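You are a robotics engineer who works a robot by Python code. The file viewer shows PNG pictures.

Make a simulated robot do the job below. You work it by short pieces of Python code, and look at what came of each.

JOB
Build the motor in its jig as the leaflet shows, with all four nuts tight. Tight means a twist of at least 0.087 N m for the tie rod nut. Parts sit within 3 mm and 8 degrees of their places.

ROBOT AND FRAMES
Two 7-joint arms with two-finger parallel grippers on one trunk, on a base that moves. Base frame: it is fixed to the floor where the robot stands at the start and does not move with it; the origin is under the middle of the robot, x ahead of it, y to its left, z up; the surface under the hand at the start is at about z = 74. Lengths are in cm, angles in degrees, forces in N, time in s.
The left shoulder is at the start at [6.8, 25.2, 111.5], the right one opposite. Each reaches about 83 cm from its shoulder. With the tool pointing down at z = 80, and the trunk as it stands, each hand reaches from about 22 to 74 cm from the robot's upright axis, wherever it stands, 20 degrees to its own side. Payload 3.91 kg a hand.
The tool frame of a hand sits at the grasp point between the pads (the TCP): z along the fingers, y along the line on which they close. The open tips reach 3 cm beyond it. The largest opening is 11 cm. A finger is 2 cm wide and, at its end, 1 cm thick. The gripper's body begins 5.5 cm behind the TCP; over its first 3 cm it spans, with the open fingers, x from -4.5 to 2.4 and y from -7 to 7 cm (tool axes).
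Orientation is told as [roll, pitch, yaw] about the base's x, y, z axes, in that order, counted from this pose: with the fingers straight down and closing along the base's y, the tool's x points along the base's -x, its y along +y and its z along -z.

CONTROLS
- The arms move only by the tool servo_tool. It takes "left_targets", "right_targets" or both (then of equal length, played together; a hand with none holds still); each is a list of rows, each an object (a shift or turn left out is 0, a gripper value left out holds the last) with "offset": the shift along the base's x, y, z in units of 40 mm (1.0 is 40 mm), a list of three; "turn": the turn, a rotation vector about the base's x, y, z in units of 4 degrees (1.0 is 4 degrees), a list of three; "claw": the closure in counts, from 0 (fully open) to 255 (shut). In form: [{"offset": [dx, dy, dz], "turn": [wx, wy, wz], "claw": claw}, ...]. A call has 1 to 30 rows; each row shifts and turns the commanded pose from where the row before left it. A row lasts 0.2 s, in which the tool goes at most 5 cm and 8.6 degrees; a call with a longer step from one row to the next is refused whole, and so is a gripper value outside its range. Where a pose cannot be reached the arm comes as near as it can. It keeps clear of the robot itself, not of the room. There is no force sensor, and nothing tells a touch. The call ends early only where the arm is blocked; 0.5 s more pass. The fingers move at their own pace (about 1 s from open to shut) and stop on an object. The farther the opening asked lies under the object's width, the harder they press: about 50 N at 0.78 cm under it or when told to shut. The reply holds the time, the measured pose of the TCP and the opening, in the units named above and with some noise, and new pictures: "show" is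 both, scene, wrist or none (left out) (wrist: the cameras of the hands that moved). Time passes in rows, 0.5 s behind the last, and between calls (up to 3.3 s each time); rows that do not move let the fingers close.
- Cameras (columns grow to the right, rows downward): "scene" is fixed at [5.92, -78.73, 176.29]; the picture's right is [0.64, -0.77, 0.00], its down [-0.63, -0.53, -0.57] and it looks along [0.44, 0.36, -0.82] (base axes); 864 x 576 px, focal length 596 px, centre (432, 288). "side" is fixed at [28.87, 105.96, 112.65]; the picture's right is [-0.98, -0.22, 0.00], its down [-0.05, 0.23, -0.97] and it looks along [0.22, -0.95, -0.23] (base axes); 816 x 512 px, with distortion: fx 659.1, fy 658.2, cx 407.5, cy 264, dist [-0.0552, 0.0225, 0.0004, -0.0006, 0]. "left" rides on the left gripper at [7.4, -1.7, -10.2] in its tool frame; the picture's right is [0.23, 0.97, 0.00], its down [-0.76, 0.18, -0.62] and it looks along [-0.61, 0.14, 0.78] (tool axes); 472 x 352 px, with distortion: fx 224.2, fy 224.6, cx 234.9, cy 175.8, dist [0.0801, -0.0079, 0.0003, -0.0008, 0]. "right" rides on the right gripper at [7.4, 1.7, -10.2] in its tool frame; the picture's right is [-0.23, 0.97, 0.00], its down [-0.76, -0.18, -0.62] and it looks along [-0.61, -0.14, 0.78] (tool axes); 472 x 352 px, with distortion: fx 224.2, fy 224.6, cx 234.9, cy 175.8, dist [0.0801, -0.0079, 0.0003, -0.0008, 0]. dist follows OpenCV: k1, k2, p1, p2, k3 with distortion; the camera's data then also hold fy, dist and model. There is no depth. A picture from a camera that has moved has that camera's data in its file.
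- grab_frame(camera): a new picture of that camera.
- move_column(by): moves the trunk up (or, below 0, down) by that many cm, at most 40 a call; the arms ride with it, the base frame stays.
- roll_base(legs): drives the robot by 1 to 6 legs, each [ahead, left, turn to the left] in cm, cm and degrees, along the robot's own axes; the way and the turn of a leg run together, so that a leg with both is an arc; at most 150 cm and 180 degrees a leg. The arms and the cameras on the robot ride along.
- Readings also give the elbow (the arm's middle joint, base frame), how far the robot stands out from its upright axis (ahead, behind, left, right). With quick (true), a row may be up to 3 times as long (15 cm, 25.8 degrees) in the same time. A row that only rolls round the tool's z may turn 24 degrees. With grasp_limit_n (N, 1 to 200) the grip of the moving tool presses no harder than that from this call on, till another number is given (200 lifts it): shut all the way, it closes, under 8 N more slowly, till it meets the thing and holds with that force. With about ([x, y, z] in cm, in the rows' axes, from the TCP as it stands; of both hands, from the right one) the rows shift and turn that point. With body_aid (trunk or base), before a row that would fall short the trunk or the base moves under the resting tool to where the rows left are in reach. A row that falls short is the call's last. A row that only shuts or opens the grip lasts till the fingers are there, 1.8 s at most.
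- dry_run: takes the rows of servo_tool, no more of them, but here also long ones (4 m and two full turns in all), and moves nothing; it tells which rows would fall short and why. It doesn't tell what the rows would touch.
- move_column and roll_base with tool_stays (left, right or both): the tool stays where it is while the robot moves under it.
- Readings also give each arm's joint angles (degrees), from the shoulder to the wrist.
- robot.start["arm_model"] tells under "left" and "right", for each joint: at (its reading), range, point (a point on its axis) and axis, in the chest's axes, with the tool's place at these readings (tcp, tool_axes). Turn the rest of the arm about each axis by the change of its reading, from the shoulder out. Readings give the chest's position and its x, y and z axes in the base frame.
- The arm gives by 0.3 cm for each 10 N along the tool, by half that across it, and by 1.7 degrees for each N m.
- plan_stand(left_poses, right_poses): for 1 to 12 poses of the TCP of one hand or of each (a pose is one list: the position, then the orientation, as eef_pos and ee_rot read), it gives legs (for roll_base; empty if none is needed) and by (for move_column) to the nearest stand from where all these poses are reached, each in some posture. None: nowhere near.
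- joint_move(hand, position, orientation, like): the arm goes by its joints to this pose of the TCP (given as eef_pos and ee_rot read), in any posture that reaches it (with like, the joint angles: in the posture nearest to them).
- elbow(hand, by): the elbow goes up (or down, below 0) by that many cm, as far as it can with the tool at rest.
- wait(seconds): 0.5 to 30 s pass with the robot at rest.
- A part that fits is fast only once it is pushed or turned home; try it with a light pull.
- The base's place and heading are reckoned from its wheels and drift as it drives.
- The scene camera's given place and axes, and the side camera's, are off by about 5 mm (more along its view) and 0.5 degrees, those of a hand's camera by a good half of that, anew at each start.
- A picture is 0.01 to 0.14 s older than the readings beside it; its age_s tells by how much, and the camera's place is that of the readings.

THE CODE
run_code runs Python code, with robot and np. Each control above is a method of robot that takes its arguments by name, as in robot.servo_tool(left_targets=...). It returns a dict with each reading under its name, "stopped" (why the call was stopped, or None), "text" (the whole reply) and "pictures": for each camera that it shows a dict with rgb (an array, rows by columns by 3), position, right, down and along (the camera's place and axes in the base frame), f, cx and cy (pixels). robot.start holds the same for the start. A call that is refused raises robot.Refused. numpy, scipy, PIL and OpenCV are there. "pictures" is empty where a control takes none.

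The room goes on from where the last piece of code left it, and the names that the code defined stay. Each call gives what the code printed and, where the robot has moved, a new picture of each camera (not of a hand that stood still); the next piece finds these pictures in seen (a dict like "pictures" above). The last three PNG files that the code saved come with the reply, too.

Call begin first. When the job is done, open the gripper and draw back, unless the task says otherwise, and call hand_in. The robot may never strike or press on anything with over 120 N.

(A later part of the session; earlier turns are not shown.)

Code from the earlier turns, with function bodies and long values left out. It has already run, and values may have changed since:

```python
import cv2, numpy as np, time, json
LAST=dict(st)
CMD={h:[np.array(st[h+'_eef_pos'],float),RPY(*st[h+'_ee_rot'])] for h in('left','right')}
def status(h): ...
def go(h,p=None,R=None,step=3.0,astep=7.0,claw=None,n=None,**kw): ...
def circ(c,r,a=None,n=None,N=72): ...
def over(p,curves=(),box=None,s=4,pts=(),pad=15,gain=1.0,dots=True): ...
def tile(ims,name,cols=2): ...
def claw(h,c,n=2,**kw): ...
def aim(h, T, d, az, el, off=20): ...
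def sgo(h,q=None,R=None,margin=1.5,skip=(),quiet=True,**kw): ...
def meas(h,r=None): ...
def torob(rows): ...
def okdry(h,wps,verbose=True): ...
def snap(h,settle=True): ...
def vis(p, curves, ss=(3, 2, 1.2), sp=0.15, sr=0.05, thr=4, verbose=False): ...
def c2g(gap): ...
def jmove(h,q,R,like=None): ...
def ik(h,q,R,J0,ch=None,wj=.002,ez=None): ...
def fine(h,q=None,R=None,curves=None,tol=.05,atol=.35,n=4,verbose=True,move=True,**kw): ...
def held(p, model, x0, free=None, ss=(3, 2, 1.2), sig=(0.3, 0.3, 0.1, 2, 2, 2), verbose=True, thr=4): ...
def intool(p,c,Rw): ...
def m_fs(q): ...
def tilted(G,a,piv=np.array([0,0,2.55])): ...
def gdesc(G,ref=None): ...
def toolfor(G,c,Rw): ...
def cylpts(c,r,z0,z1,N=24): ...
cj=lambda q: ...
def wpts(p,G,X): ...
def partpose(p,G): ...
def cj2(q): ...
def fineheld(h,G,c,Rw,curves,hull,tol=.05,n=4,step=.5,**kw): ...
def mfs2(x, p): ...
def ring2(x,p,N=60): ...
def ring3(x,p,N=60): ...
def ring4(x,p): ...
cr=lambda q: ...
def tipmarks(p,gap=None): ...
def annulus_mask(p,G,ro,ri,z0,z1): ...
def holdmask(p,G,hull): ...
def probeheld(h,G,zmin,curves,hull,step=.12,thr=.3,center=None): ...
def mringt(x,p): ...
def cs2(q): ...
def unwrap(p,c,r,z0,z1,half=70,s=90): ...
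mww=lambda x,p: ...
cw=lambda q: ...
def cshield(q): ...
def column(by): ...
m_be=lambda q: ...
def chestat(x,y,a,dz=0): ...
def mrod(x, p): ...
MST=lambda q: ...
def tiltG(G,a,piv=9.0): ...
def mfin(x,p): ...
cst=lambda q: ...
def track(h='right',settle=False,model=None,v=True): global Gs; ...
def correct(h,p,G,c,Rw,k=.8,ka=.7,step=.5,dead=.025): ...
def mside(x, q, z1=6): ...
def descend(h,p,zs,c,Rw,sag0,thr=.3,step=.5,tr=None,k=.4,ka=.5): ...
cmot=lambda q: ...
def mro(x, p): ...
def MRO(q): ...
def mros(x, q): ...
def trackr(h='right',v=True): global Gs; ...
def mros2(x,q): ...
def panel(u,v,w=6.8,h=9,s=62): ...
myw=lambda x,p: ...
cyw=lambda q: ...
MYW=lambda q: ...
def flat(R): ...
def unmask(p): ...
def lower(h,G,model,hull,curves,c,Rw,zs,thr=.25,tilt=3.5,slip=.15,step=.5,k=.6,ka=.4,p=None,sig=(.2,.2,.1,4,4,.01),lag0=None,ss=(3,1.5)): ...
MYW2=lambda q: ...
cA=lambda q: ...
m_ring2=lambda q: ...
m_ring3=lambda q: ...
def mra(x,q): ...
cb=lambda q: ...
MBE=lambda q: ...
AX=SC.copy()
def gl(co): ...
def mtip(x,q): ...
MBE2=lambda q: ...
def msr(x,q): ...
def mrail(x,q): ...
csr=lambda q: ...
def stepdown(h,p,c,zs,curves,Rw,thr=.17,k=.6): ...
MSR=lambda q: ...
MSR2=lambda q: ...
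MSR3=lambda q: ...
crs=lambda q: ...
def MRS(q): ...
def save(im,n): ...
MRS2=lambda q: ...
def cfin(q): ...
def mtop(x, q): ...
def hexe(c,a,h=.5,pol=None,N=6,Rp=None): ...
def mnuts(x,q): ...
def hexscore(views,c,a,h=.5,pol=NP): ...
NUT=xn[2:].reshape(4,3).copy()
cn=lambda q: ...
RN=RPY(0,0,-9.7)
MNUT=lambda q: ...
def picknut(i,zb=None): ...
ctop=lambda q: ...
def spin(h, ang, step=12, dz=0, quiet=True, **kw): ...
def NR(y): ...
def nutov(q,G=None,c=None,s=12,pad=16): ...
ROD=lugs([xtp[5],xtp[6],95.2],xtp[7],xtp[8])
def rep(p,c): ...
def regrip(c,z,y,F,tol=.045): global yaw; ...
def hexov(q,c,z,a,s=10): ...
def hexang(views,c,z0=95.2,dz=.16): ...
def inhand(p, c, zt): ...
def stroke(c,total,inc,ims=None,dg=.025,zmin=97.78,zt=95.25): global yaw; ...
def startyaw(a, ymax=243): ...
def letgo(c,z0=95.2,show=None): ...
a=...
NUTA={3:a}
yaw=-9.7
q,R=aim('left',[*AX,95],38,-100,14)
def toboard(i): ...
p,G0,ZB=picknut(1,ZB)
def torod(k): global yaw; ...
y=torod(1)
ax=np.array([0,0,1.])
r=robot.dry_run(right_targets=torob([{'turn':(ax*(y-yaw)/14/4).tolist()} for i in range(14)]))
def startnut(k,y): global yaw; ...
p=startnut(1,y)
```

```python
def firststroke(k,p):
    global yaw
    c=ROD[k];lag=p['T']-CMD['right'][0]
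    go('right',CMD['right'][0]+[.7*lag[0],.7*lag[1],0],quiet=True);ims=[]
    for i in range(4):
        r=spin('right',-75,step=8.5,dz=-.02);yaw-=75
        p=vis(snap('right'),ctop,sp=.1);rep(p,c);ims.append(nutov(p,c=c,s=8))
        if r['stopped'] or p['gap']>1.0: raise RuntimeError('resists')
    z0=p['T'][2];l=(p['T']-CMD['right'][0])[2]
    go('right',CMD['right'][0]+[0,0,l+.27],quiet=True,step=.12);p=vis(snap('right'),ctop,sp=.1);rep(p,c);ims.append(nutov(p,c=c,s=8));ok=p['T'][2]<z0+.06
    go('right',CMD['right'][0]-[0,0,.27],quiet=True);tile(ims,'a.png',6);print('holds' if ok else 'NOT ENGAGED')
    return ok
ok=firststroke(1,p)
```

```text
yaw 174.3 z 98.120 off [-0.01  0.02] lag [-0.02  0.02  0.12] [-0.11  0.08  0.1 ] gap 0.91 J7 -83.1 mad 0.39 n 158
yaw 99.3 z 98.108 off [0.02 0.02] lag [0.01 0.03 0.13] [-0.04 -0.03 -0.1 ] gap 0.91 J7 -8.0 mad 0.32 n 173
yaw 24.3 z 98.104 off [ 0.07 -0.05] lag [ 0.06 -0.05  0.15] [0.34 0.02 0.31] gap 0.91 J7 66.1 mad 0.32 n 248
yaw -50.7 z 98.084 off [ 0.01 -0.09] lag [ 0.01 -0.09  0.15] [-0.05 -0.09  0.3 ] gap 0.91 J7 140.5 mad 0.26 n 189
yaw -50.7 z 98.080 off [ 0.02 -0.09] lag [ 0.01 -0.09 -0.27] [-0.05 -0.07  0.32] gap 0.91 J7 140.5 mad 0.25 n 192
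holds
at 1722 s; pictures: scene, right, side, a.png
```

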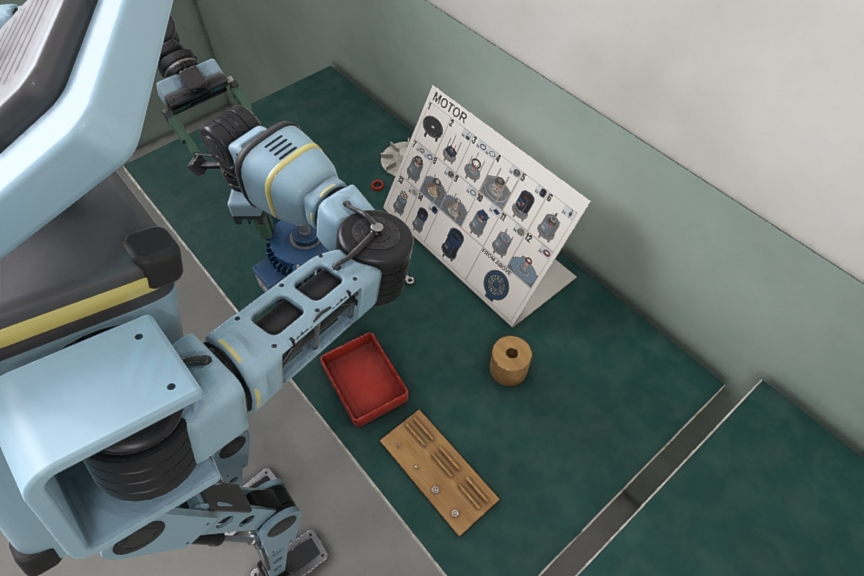

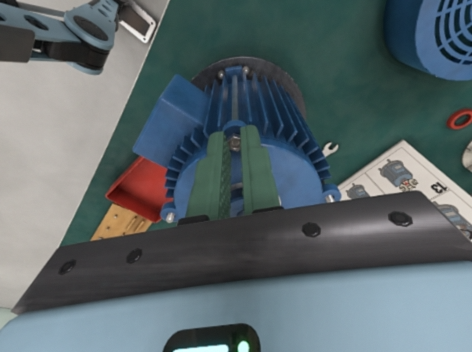

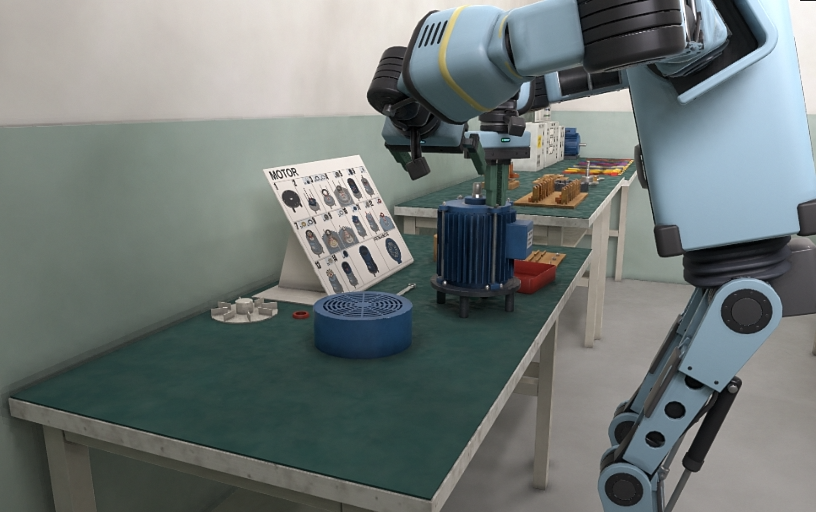

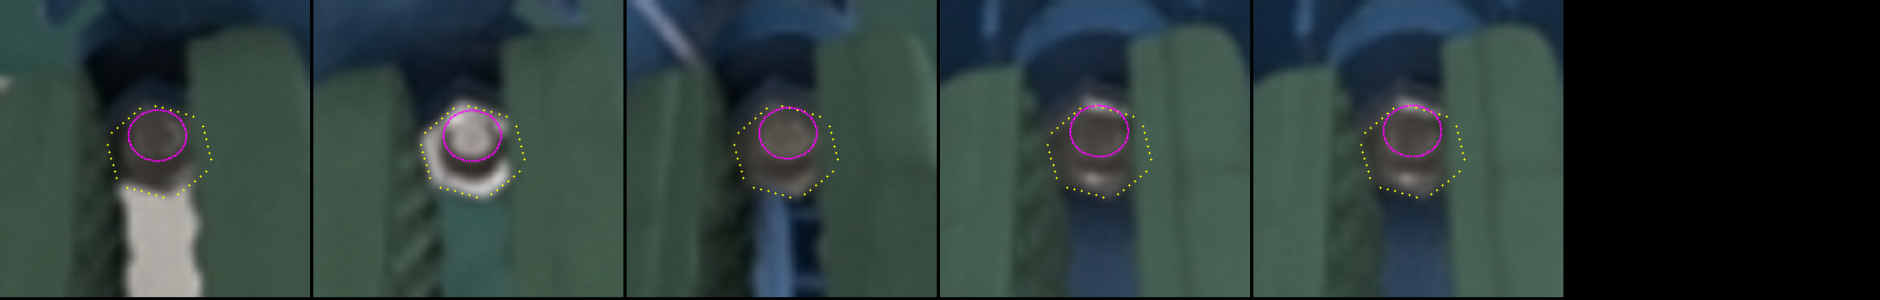

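```python
def qstroke(c,total,inc,dg=.022,zmin=97.8,log=False):
    global yaw
    g0=LAST['right_finger_gap'];n=int(round(total/inc));G=[]
    for i in range(n):
        r=spin('right',-inc,step=8.5,dz=-inc/3600 if CMD['right'][0][2]>zmin else 0);yaw-=inc
        g=LAST['right_finger_gap'];G.append(g);t=meas('right')[0]
        if r['stopped'] or g>g0+dg or t[2]<97.62: print('RESISTS' if t[2]>=97.62 else 'LOW',G);return True
        g0=min(g0,g)
    print('gaps',G,'z %.2f'%t[2]);return False
def rundown(k,ymax,tot=300):
    c=ROD[k];ims=[]
    a,d=letgo(c,95.45,show=ims)
    while tot<2100:
        ztop=95.6-tot/3600
        p,im=regrip(c,max(97.83,ztop+2.5),startyaw((yaw+30+(d if abs(d)>3 else 0))%60,ymax),15);y0=yaw
        if tot<1480: res=qstroke(c,200,50)
        elif tot<1650: res=qstroke(c,100,25)
        else: res=qstroke(c,135,15)
        a,d=letgo(c,max(95.12,ztop-.05),show=ims);tot+=y0-yaw-(d if abs(d)>3 else 0);print('total',round(tot))
        if res or abs(d)>6: break
    tile(ims,'a.png',6);NUTA[k]=a
    return tot
tot=rundown(1,y+8)
```

```text
nut angle 38.0 top 95.52 score 4299  behind the hand by -1.3
regrip err [ 0.   -0.01  0.02] yaw 249.3 z 98.035 off [-0. -0.] lag [-0.    0.01  0.  ] [-0.03  0.05  0.06] gap 0.91 J7 -158.0 mad 0.37 n 231
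gaps [0.91, 0.91, 0.91, 0.91] z 98.09
nut angle 19.5 top 95.44 score 4901  behind the hand by 0.2
total 500
regrip err [-0.01  0.02 -0.02] yaw 229.3 z 97.935 off [0.01 0.01] lag [ 0.02 -0.01 -0.  ] [-0.09  0.04  0.13] gap 0.92 J7 -138.1 mad 0.38 n 219
gaps [0.92, 0.92, 0.92, 0.92] z 97.86
nut angle 0.0 top 95.41 score 5151  behind the hand by 0.7
total 700
regrip err [-0.04  0.04  0.09] yaw 209.3 z 97.994 off [-0.02  0.  ] lag [ 0.02 -0.02  0.02] [-0.23 -0.1  -0.14] gap 0.91 J7 -117.6 mad 0.31 n 138
gaps [0.91, 0.91, 0.91, 0.91] z 97.99
nut angle 38.5 top 95.36 score 5293  behind the hand by -0.8
total 900
regrip err [-0.03 -0.02 -0.02] yaw 249.3 z 97.834 off [-0.01 -0.02] lag [ 0.02 -0.    0.  ] [-0.04 -0.19  0.07] gap 0.92 J7 -157.6 mad 0.36 n 231
gaps [0.92, 0.93, 0.92, 0.93] z 97.77
nut angle 19.5 top 95.28 score 4938  behind the hand by 0.2
total 1100
regrip err [-0.04  0.01 -0.01] yaw 229.3 z 97.809 off [-0.02 -0.01] lag [ 0.02 -0.01 -0.01] [-0.09 -0.16  0.06] gap 0.9 J7 -137.9 mad 0.36 n 219
gaps [0.9, 0.9, 0.9, 0.9] z 97.82
nut angle 59.5 top 95.26 score 4532  behind the hand by 0.2
total 1300
regrip err [-0.03  0.04  0.01] yaw 209.3 z 97.852 off [-0.01  0.01] lag [ 0.02 -0.02  0.01] [-0.1  -0.27  0.02] gap 0.91 J7 -117.6 mad 0.34 n 130
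gaps [0.91, 0.91, 0.91, 0.91] z 97.79
nut angle 39.0 top 95.21 score 5151  behind the hand by -0.3
total 1500
regrip err [-0.04  0.01  0.07] yaw 249.3 z 97.881 off [-0.02 -0.04] lag [ 0.02 -0.05 -0.02] [0.05 0.01 0.15] gap 0.92 J7 -157.9 mad 0.31 n 235
gaps [0.92, 0.92, 0.92, 0.92] z 97.84
nut angle 0.5 top 95.13 score 7319  behind the hand by 1.2
total 1600
regrip err [ 0.07  0.02 -0.  ] yaw 209.3 z 97.837 off [0.07 0.04] lag [0.02 0.03 0.01] [0.06 0.05 0.14] gap 0.91 J7 -118.2 mad 0.35 n 131
gaps [0.91, 0.91, 0.91, 0.91] z 97.89
nut angle 19.0 top 95.08 score 7079  behind the hand by -0.3
total 1700
regrip err [-0.03 -0.01  0.07] yaw 229.3 z 97.883 off [-0.02 -0.03] lag [ 0.01 -0.02 -0.02] [ 0.04 -0.03  0.21] gap 0.89 J7 -137.8 mad 0.36 n 214
gaps [0.89, 0.89, 0.55, 0.55, 0.54, 0.54, 0.53, 0.52, 0.52] z 97.99
nut angle 39.0 top 95.06 score 6659  behind the hand by -25.3
total 1860
at 1857 s; pictures: scene, right, side, a.png
```

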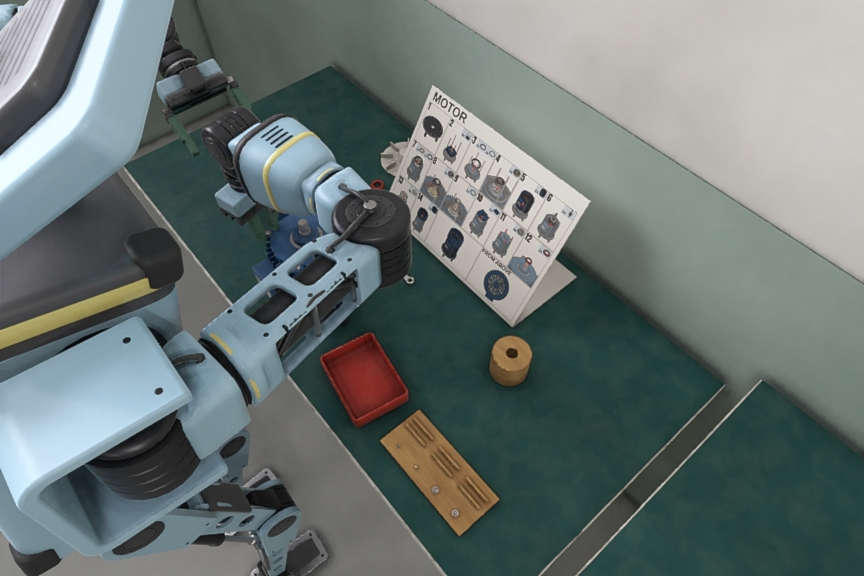

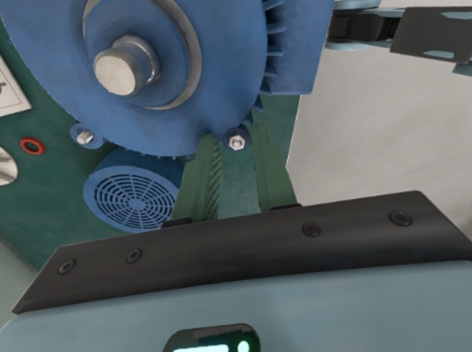

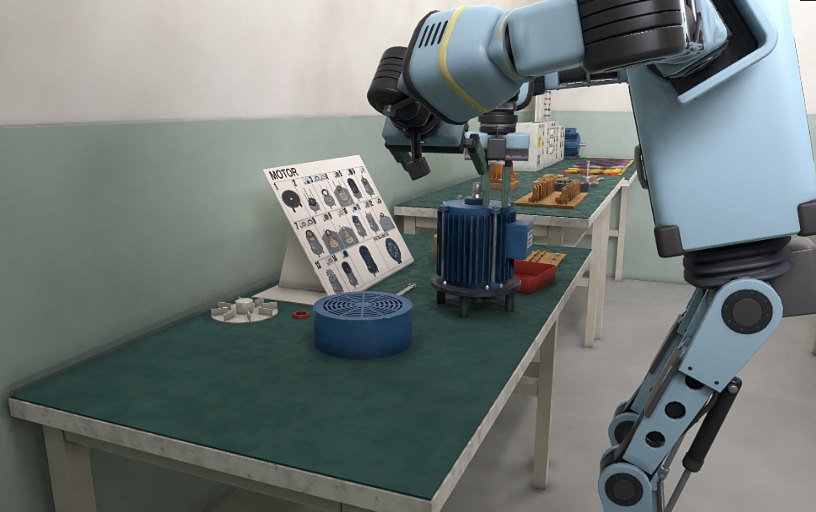

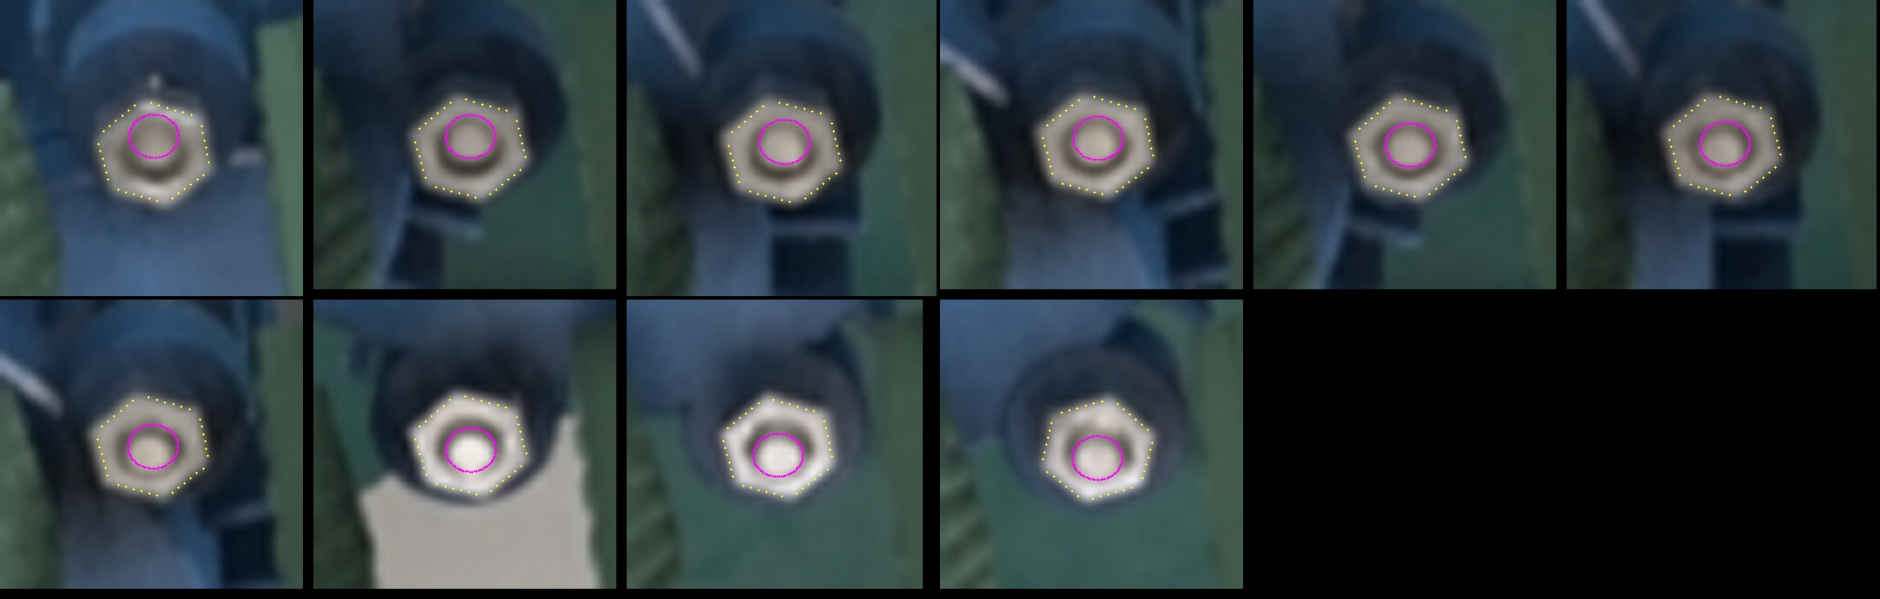

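```python
c=ROD[1]
y2=startyaw(39,200);spin('right',y2-yaw,step=20);yaw=y2
p=fine('right',[*c[:2],97.9],NR(yaw),curves=ctop,step=.3,tol=.04,n=3)
print(claw('right',c2g(1.35),n=1,grasp_limit_n=200))
p=vis(snap('right'),ctop,sp=.1);ims=[nutov(p,c=c,s=8)]
for z in [97.75,97.65,97.55,97.45,97.35]:
    p,hit=stepdown('right',p,c,[z],ctop,NR(yaw),thr=.15);ims.append(nutov(p,c=c,s=8))
    if hit or (p['T']-CMD['right'][0])[2]>.2: break
zl=p['T'][2]
go('right',[*CMD['right'][0][:2],zl+.25],quiet=True);p=vis(snap('right'),ctop,sp=.1);rep(p,c)
tile(ims,'a.png',6)
```

```text
fine right [ 39.45 -12.9   97.9 ] err [-0.038, 0.054, -0.016] [-0.1  -0.08 -0.03] it 3 mad 0.26 n 153 [101.1, -7.9, -97.2, 93.1, 86.1, -83.6, -97.5] [37.53, -43.48, 120.49]
1.34
z 97.80 off [-0.03  0.06] [-0.09 -0.04 -0.04] lag [-0.03  0.06  0.04]
z 97.69 off [-0.04  0.06] [-0.05 -0.04 -0.03] lag [-0.05  0.09  0.09]
z 97.56 off [ 0.03 -0.02] [-0.05 -0.02 -0.06] lag [-0.01  0.05  0.1 ]
z 97.54 off [ 0.02 -0.02] [-0.03 -0.02 -0.05] lag [0.   0.05 0.19]
z 97.54 off [ 0.02 -0.02] [-0.03 -0.02 -0.06] lag [0.01 0.05 0.38]
CONTACT
yaw 189.0 z 97.900 off [ 0.02 -0.03] lag [0.01 0.04 0.11] [-0.03 -0.11 -0.06] gap 1.34 J7 -97.6 mad 0.31 n 160
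at 1869 s; pictures: scene, right, side, a.png
```

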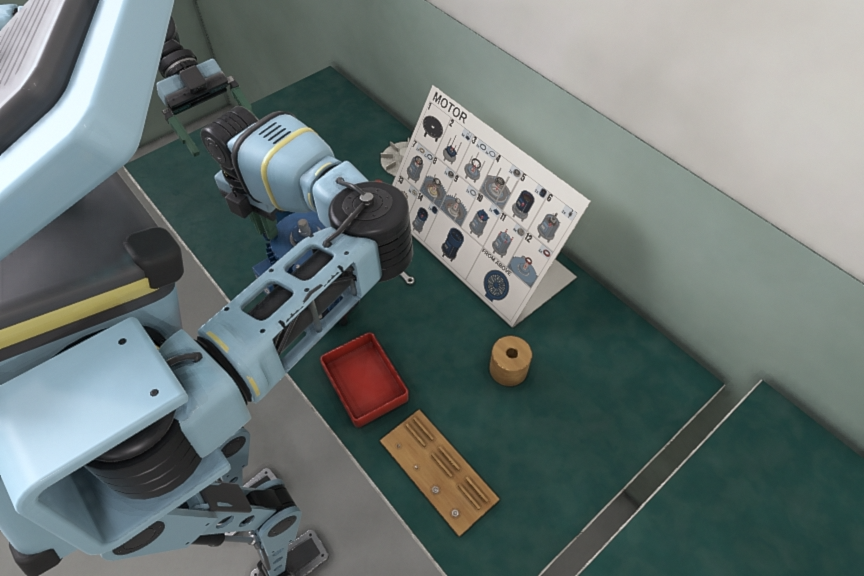

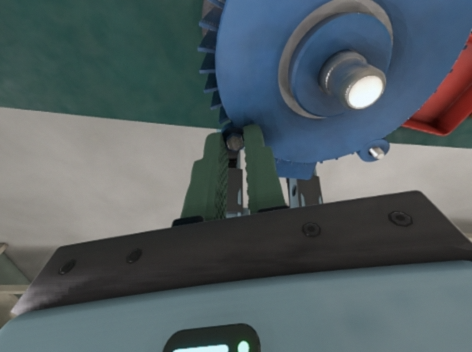

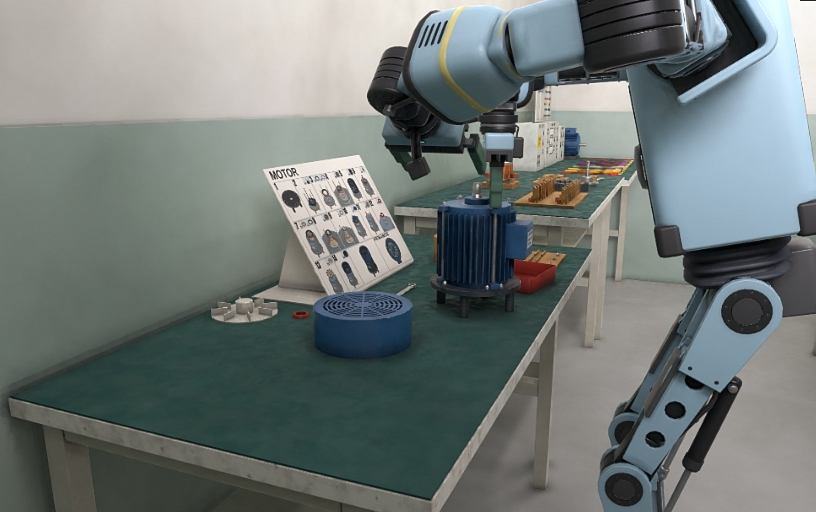

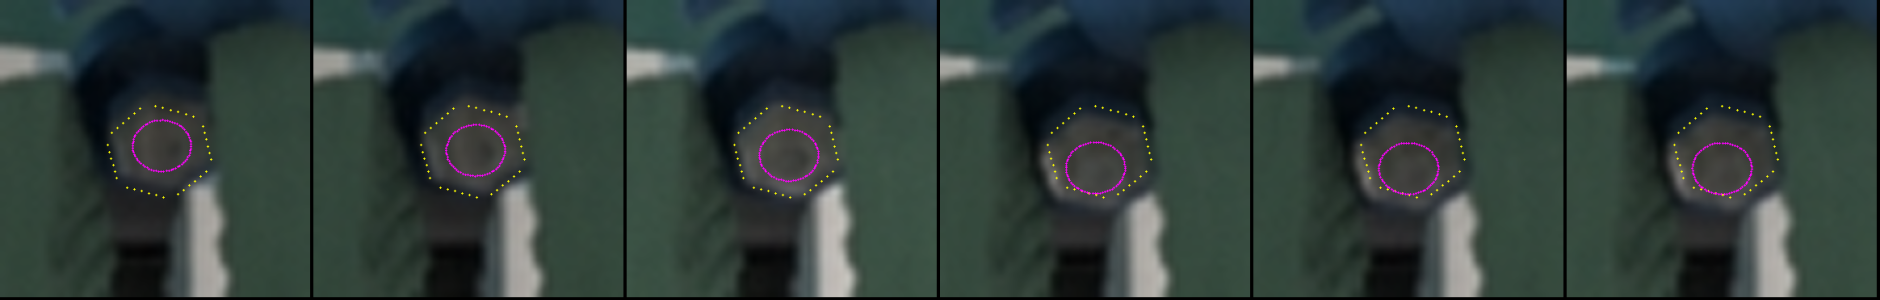

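```python
def regrip(c,z,y,F,tol=.045,verbose=True):
    global yaw
    if LAST['right_finger_gap']<1.9: claw('right',c2g(2.1),n=1,grasp_limit_n=200)
    if abs(y-yaw)>.5:
        if CMD['right'][0][2]<97.85: go('right',[*CMD['right'][0][:2],97.9],quiet=True)
        spin('right',y-yaw,step=20)
    yaw=y
    p=fine('right',[*c[:2],max(z,97.85)],NR(yaw),curves=ctop,step=.3,tol=tol,n=3,verbose=False)
    for i in range(4):
        e=p['T']-[*c[:2],z]
        if e[2]<.05 and np.linalg.norm(e[:2])<.07: break
        d=-e*[.6,.6,1 if i==0 else .7];d[:2]*=abs(e[:2])>.02;d[2]*=e[2]>.04
        go('right',CMD['right'][0]+d,quiet=True);p=vis(snap('right'),ctop,sp=.1)
    im=nutov(p,c=c,s=8);e=p['T']-[*c[:2],z]
    if np.linalg.norm(e[:2])>.11 or abs(e[2])>.13: raise RuntimeError('off %s'%e)
    g=claw('right',255,n=3,grasp_limit_n=F)
    p=vis(snap('right'),ctop,sp=.1)
    if verbose: print('regrip err',np.round(e,2),end=' ');rep(p,c)
    return p,im
def qstroke(c,total,inc,dg=.022,zmin=97.68):
    global yaw
    g0=LAST['right_finger_gap'];n=int(round(total/inc));G=[]
    for i in range(n):
        r=spin('right',-inc,step=8.5,dz=-inc/3600 if CMD['right'][0][2]>zmin else 0);yaw-=inc
        g=LAST['right_finger_gap'];G.append(g);t=meas('right')[0]
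        if r['stopped'] or g>g0+dg or g<.8: print('RESISTS' if g>=.8 else 'SLIPPED',G);return True
        g0=min(g0,g)
    print('gaps',G,'z %.2f'%t[2]);return False
ims=[];tot=1740
p,im=regrip(c,97.65,startyaw(39,257),15);y0=yaw;ims.append(im)
res=qstroke(c,140,10)
a,d=letgo(c,95.1,show=ims);tot+=y0-yaw-d;print(tot);NUTA[1]=a
tile(ims,'a.png',6)
```

```text
regrip err [ 0.04 -0.03  0.05] yaw 249.0 z 97.687 off [0. 0.] lag [-0.01  0.01  0.04] [-0.17  0.09 -0.24] gap 0.91 J7 -157.5 mad 0.32 n 232
RESISTS [0.91, 0.91, 0.91, 0.91, 0.91, 0.91, 0.92, 0.92, 0.92, 0.92, 0.91, 0.92, 1.03]
nut angle 47.5 top 95.05 score 6975  behind the hand by 18.5
1851.5
at 1889 s; pictures: scene, right, side, a.png
```

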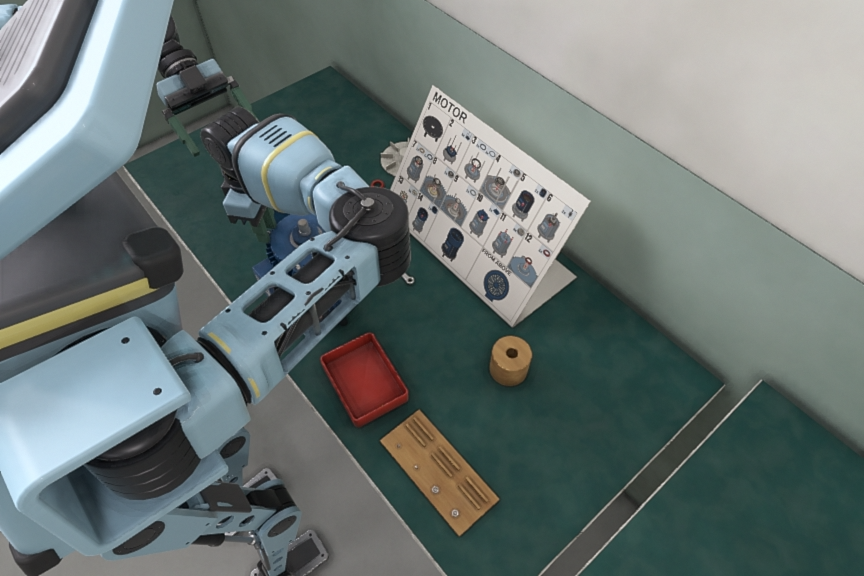

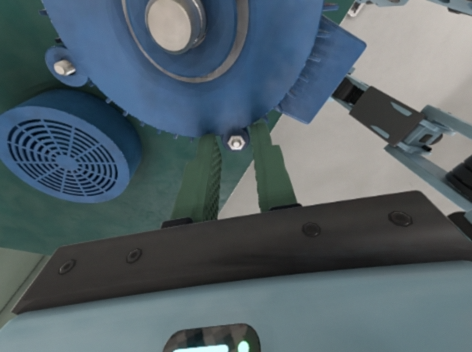

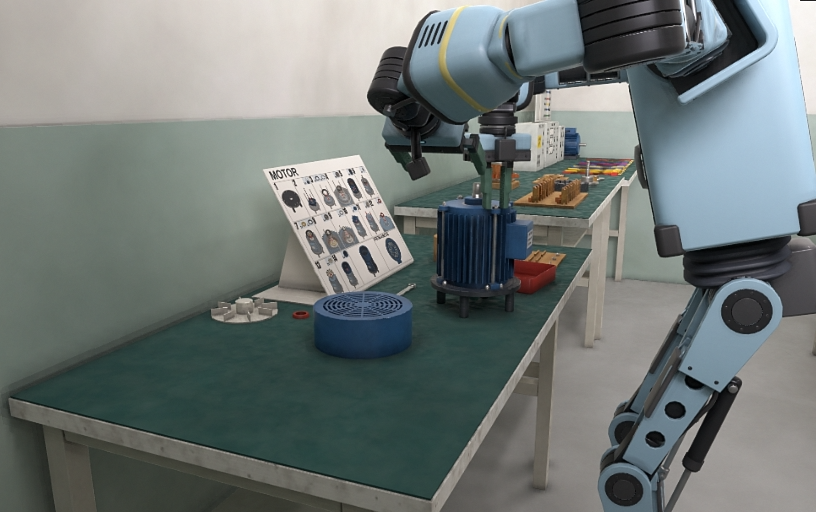

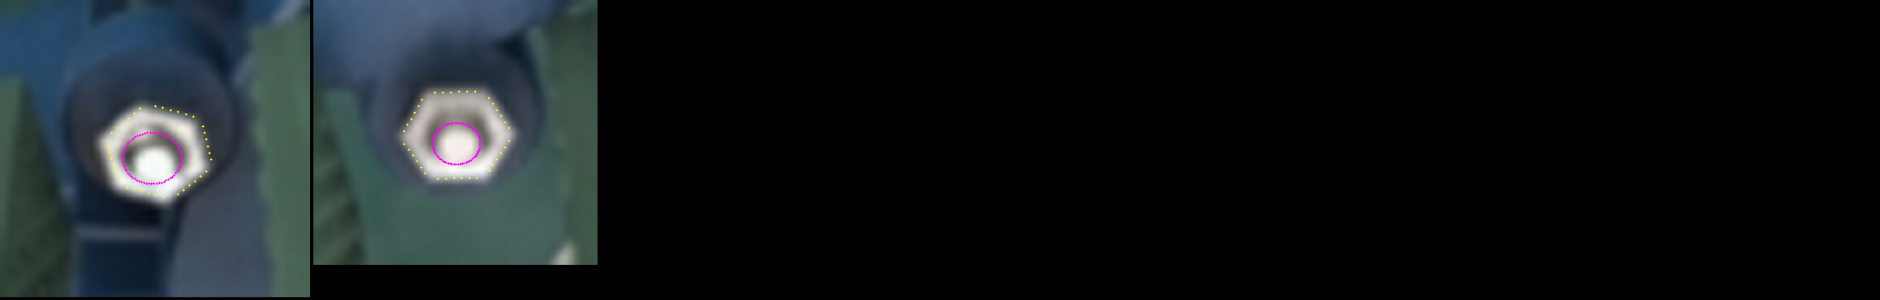

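```python
def leave():
    global yaw
    claw('right',c2g(2.1),n=1,grasp_limit_n=200)
    go('right',CMD['right'][0]+[0,0,3],step=1,quiet=True)
    spin('right',-9.7-yaw,step=20);yaw=-9.7
    sgo('right',[*CMD['right'][0][:2],104],RN,skip=('rods','motor'))
def rundown(k,ymax,tot=300):
    c=ROD[k];ims=[]
    a,d=letgo(c,95.45,show=ims)
    while tot<2100:
        ztop=95.58-tot/3600
        p,im=regrip(c,max(97.65,ztop+2.42),startyaw((yaw+30+(d if abs(d)>3 else 0))%60,ymax),15,verbose=False);y0=yaw
        if tot<1550: res=qstroke(c,200,50)
        elif tot<1750: res=qstroke(c,100,25)
        else: res=qstroke(c,104,8)
        a,d=letgo(c,max(95.12,ztop-.05),show=ims);tot+=y0-yaw-(d if abs(d)>3 else 0);print('total',round(tot))
        if res or abs(d)>6: break
    tile(ims,'a.png',6);NUTA[k]=a
    return tot
leave();toboard(2)
p,G0,ZB=picknut(2,ZB);im=nutov(p,s=12)
y=torod(0)
r=robot.dry_run(right_targets=torob([{'turn':[0,0,(y-yaw)/14/4]} for i in range(14)]));print(r['text'])
tile([im,nutov(snap('right'),s=12)],'a.png',2)
```

```text
fine right [ 28.38 -61.23  78.8 ] err [0.046, 0.021, 0.043] [ 0.1   0.1  -0.08] it 3 mad 0.13 n 72 [72.8, 72.4, -103.1, 117.2, 57.7, -57.8, 55.4] [8.96, -77.32, 115.41]
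z 77.90 off [-0.07 -0.  ] [ 0.1   0.15 -0.06] lag [-0.08 -0.01 -0.05]
z 77.73 off [-0.03 -0.06] [ 0.13  0.09 -0.04] lag [-0.07 -0.07 -0.06]
0.91
  t [-0.021, 0.062, 2.574] axis in tool [0.11, 0.11] lug az 179.96
right pos [ 49.12 -14.6  100.35] rpy [ 0.1  0.2 -9.9] gap 0.91 err [-0.03 -0.04  0.05] [ 0.13  0.18 -0.09] J [99.3, -8.5, -89.9, 74.2, 84.7, -89.4, 82.6] t 1917.9
start yaw 230.89999999999998
every row is in reach
at 1918 s; pictures: scene, right, side, a.png
```

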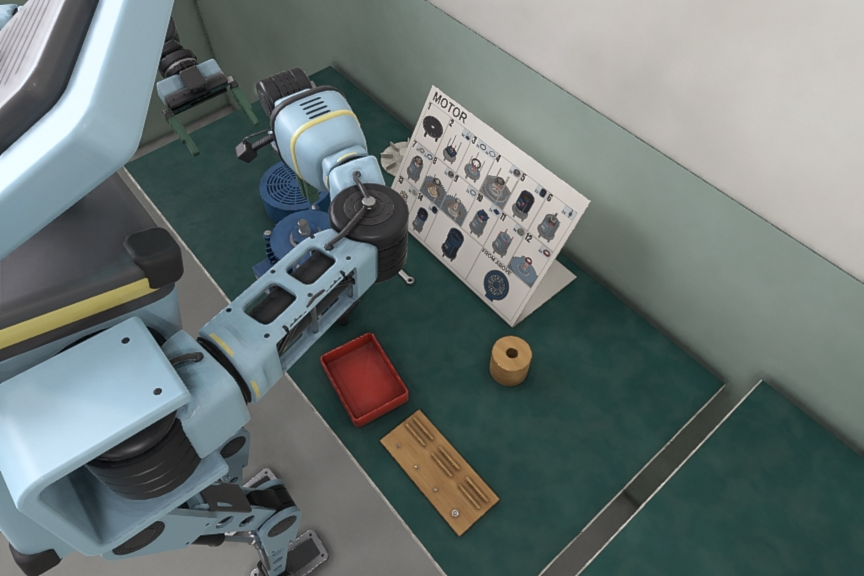

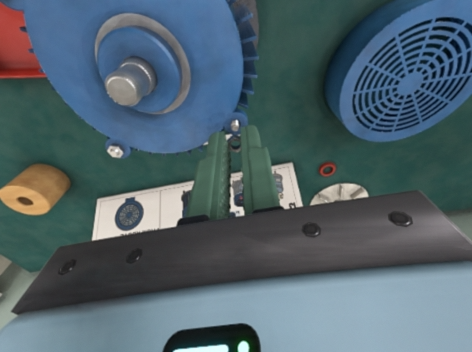

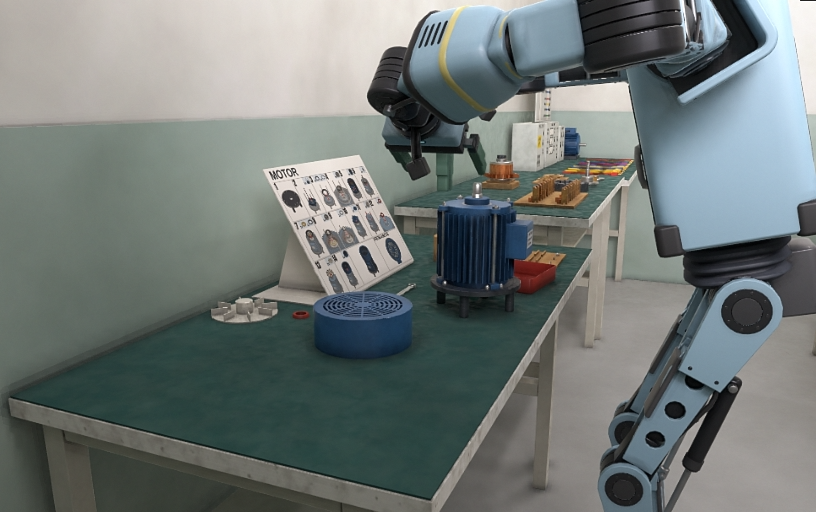

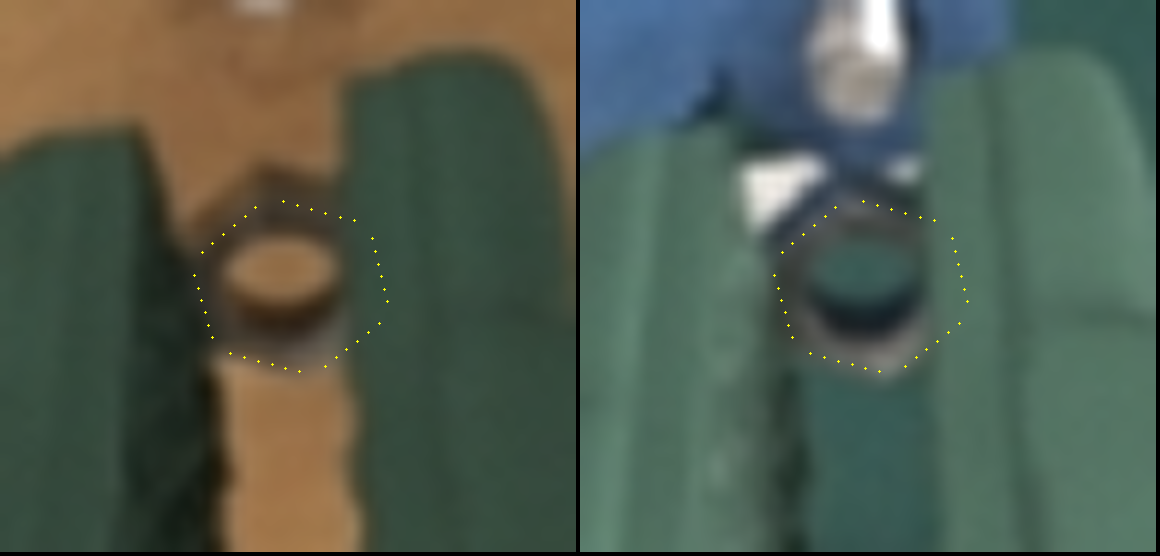

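```python
G0[0][1]=.02
p=startnut(0,y);import shutil;shutil.copy('a.png','b.png')
assert 98.0<p['T'][2]<98.25
ok=firststroke(0,p)
```

```text
fine right [ 49.16 -14.56  98.9 ] err [-0.051, 0.035, 0.035] [-0.08 -0.05  0.19] it 4 mad 0.28 n 209 [101.2, -8.9, -94.4, 73.8, 87.5, -85.3, -158.2] [37.32, -43.13, 120.43]
z 98.63 off [0.02 0.1 ] [-0.06 -0.07  0.23] lag [0.03 0.1  0.04]
z 98.43 off [ 0.01 -0.06] [-0.08 -0.08  0.2 ] lag [ 0.03 -0.    0.05]
z 98.34 off [0.09 0.02] [-0.03 -0.08  0.23] lag [0.1  0.04 0.09]
z 98.19 off [0.   0.01] [-0.09 -0.03  0.28] lag [0.07 0.04 0.08]
z 98.10 off [-0.03  0.01] [-0.07  0.03  0.22] lag [0.04 0.05 0.08]
z 98.10 off [-0.03  0.  ] [0.04 0.03 0.27] lag [0.02 0.04 0.16]
yaw 155.9 z 98.105 off [0.02 0.01] lag [0.06 0.01 0.19] [-0.23 -0.05 -0.3 ] gap 0.92 J7 -83.2 mad 0.32 n 175
yaw 80.9 z 98.086 off [-0.   -0.06] lag [ 0.03 -0.05  0.19] [-0.39  0.19 -0.39] gap 0.92 J7 -8.2 mad 0.41 n 107
yaw 5.9 z 98.049 off [-0.04 -0.03] lag [-0.01 -0.02  0.17] [-0.17  0.22 -0.42] gap 0.92 J7 66.7 mad 0.31 n 133
yaw -69.1 z 98.084 off [-0.02  0.01] lag [0.02 0.02 0.23] [ 0.1   0.34 -0.31] gap 0.92 J7 140.8 mad 0.25 n 231
yaw -69.1 z 98.085 off [-0.02  0.02] lag [ 0.02  0.03 -0.27] [ 0.04  0.45 -0.19] gap 0.92 J7 140.8 mad 0.31 n 228
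holds
at 1950 s; pictures: scene, right, side, b.png, a.png
```

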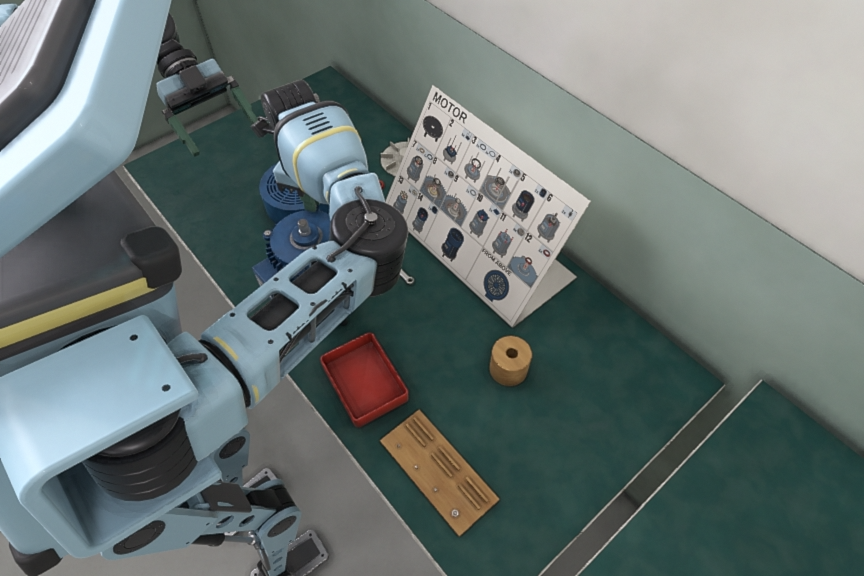

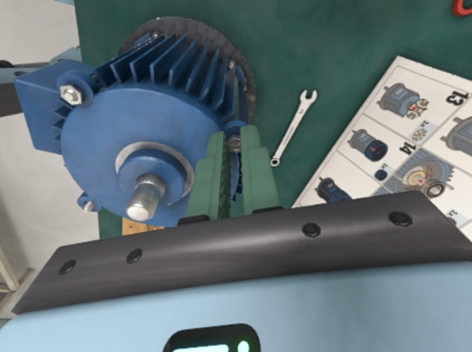

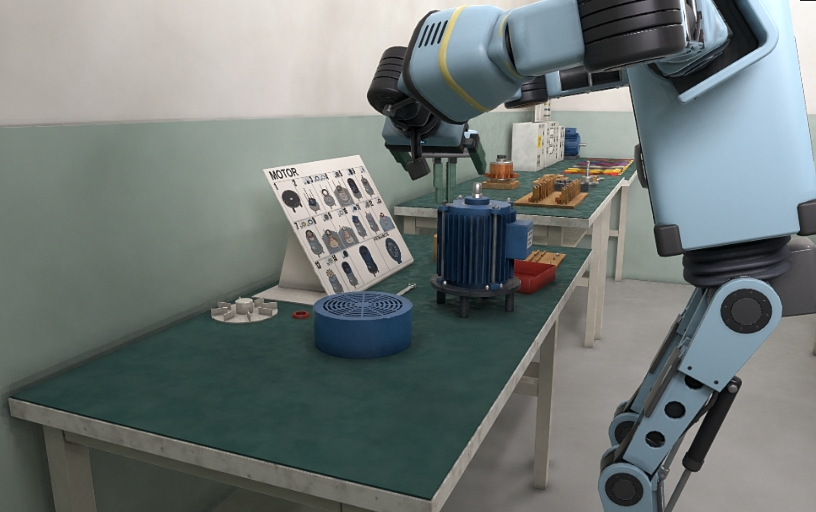

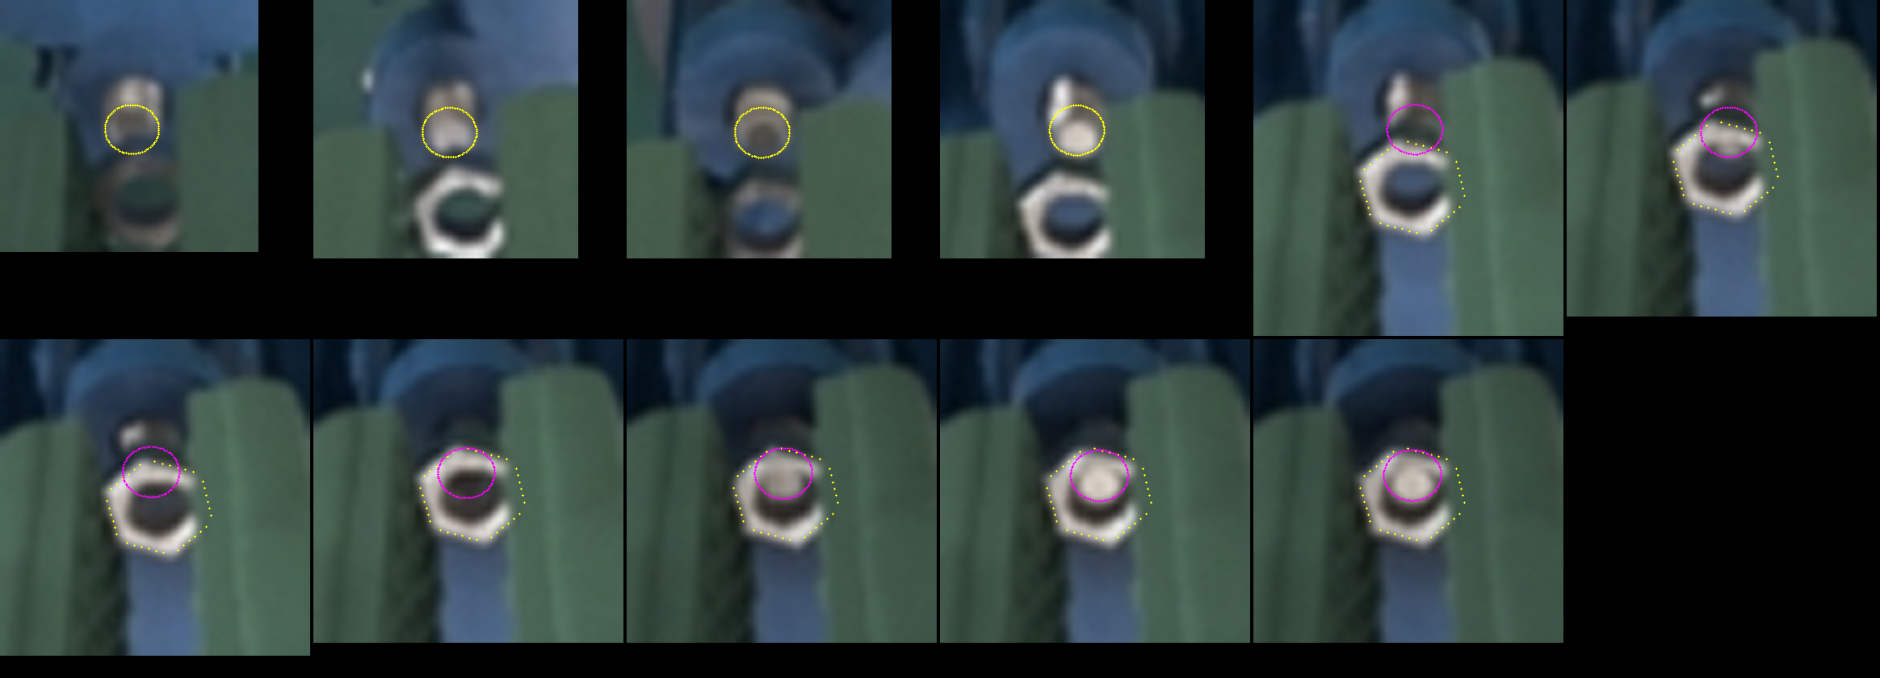

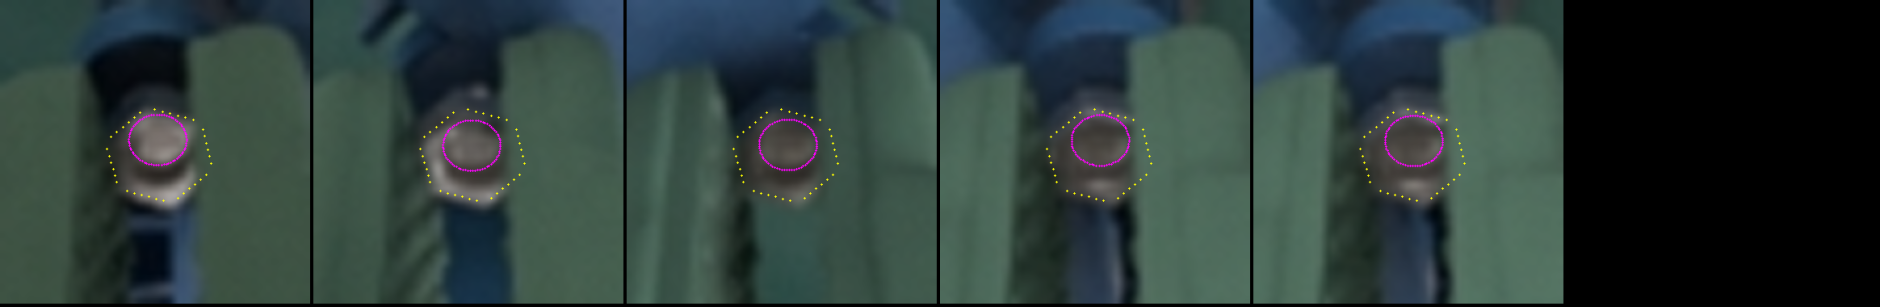

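```python
tot=rundown(0,y+8)
```

```text
nut angle 22.0 top 95.52 score 4010  behind the hand by 1.1
gaps [0.93, 0.93, 0.93, 0.93] z 97.81
nut angle 1.5 top 95.39 score 4514  behind the hand by 0.6
total 500
gaps [0.92, 0.92, 0.92, 0.92] z 97.74
nut angle 42.5 top 95.33 score 4351  behind the hand by 1.6
total 700
gaps [0.95, 0.95, 0.95, 0.95] z 97.77
nut angle 22.5 top 95.28 score 4714  behind the hand by 1.6
total 900
gaps [0.96, 0.96, 0.96, 0.96] z 97.71
nut angle 2.5 top 95.22 score 4646  behind the hand by 1.6
total 1100
gaps [0.9, 0.9, 0.9, 0.9] z 97.76
nut angle 41.5 top 95.18 score 4661  behind the hand by 0.6
total 1300
gaps [0.93, 0.93, 0.93, 0.93] z 97.55
nut angle 22.0 top 95.13 score 5023  behind the hand by 1.1
total 1500
gaps [0.92, 0.92, 0.92, 0.92] z 97.61
nut angle 0.5 top 95.08 score 4648  behind the hand by -0.4
total 1700
gaps [0.95, 0.95, 0.95, 0.95] z 97.60
nut angle 39.5 top 94.93 score 1988  behind the hand by 18.6
total 1781
at 2086 s; pictures: scene, right, side, a.png
```

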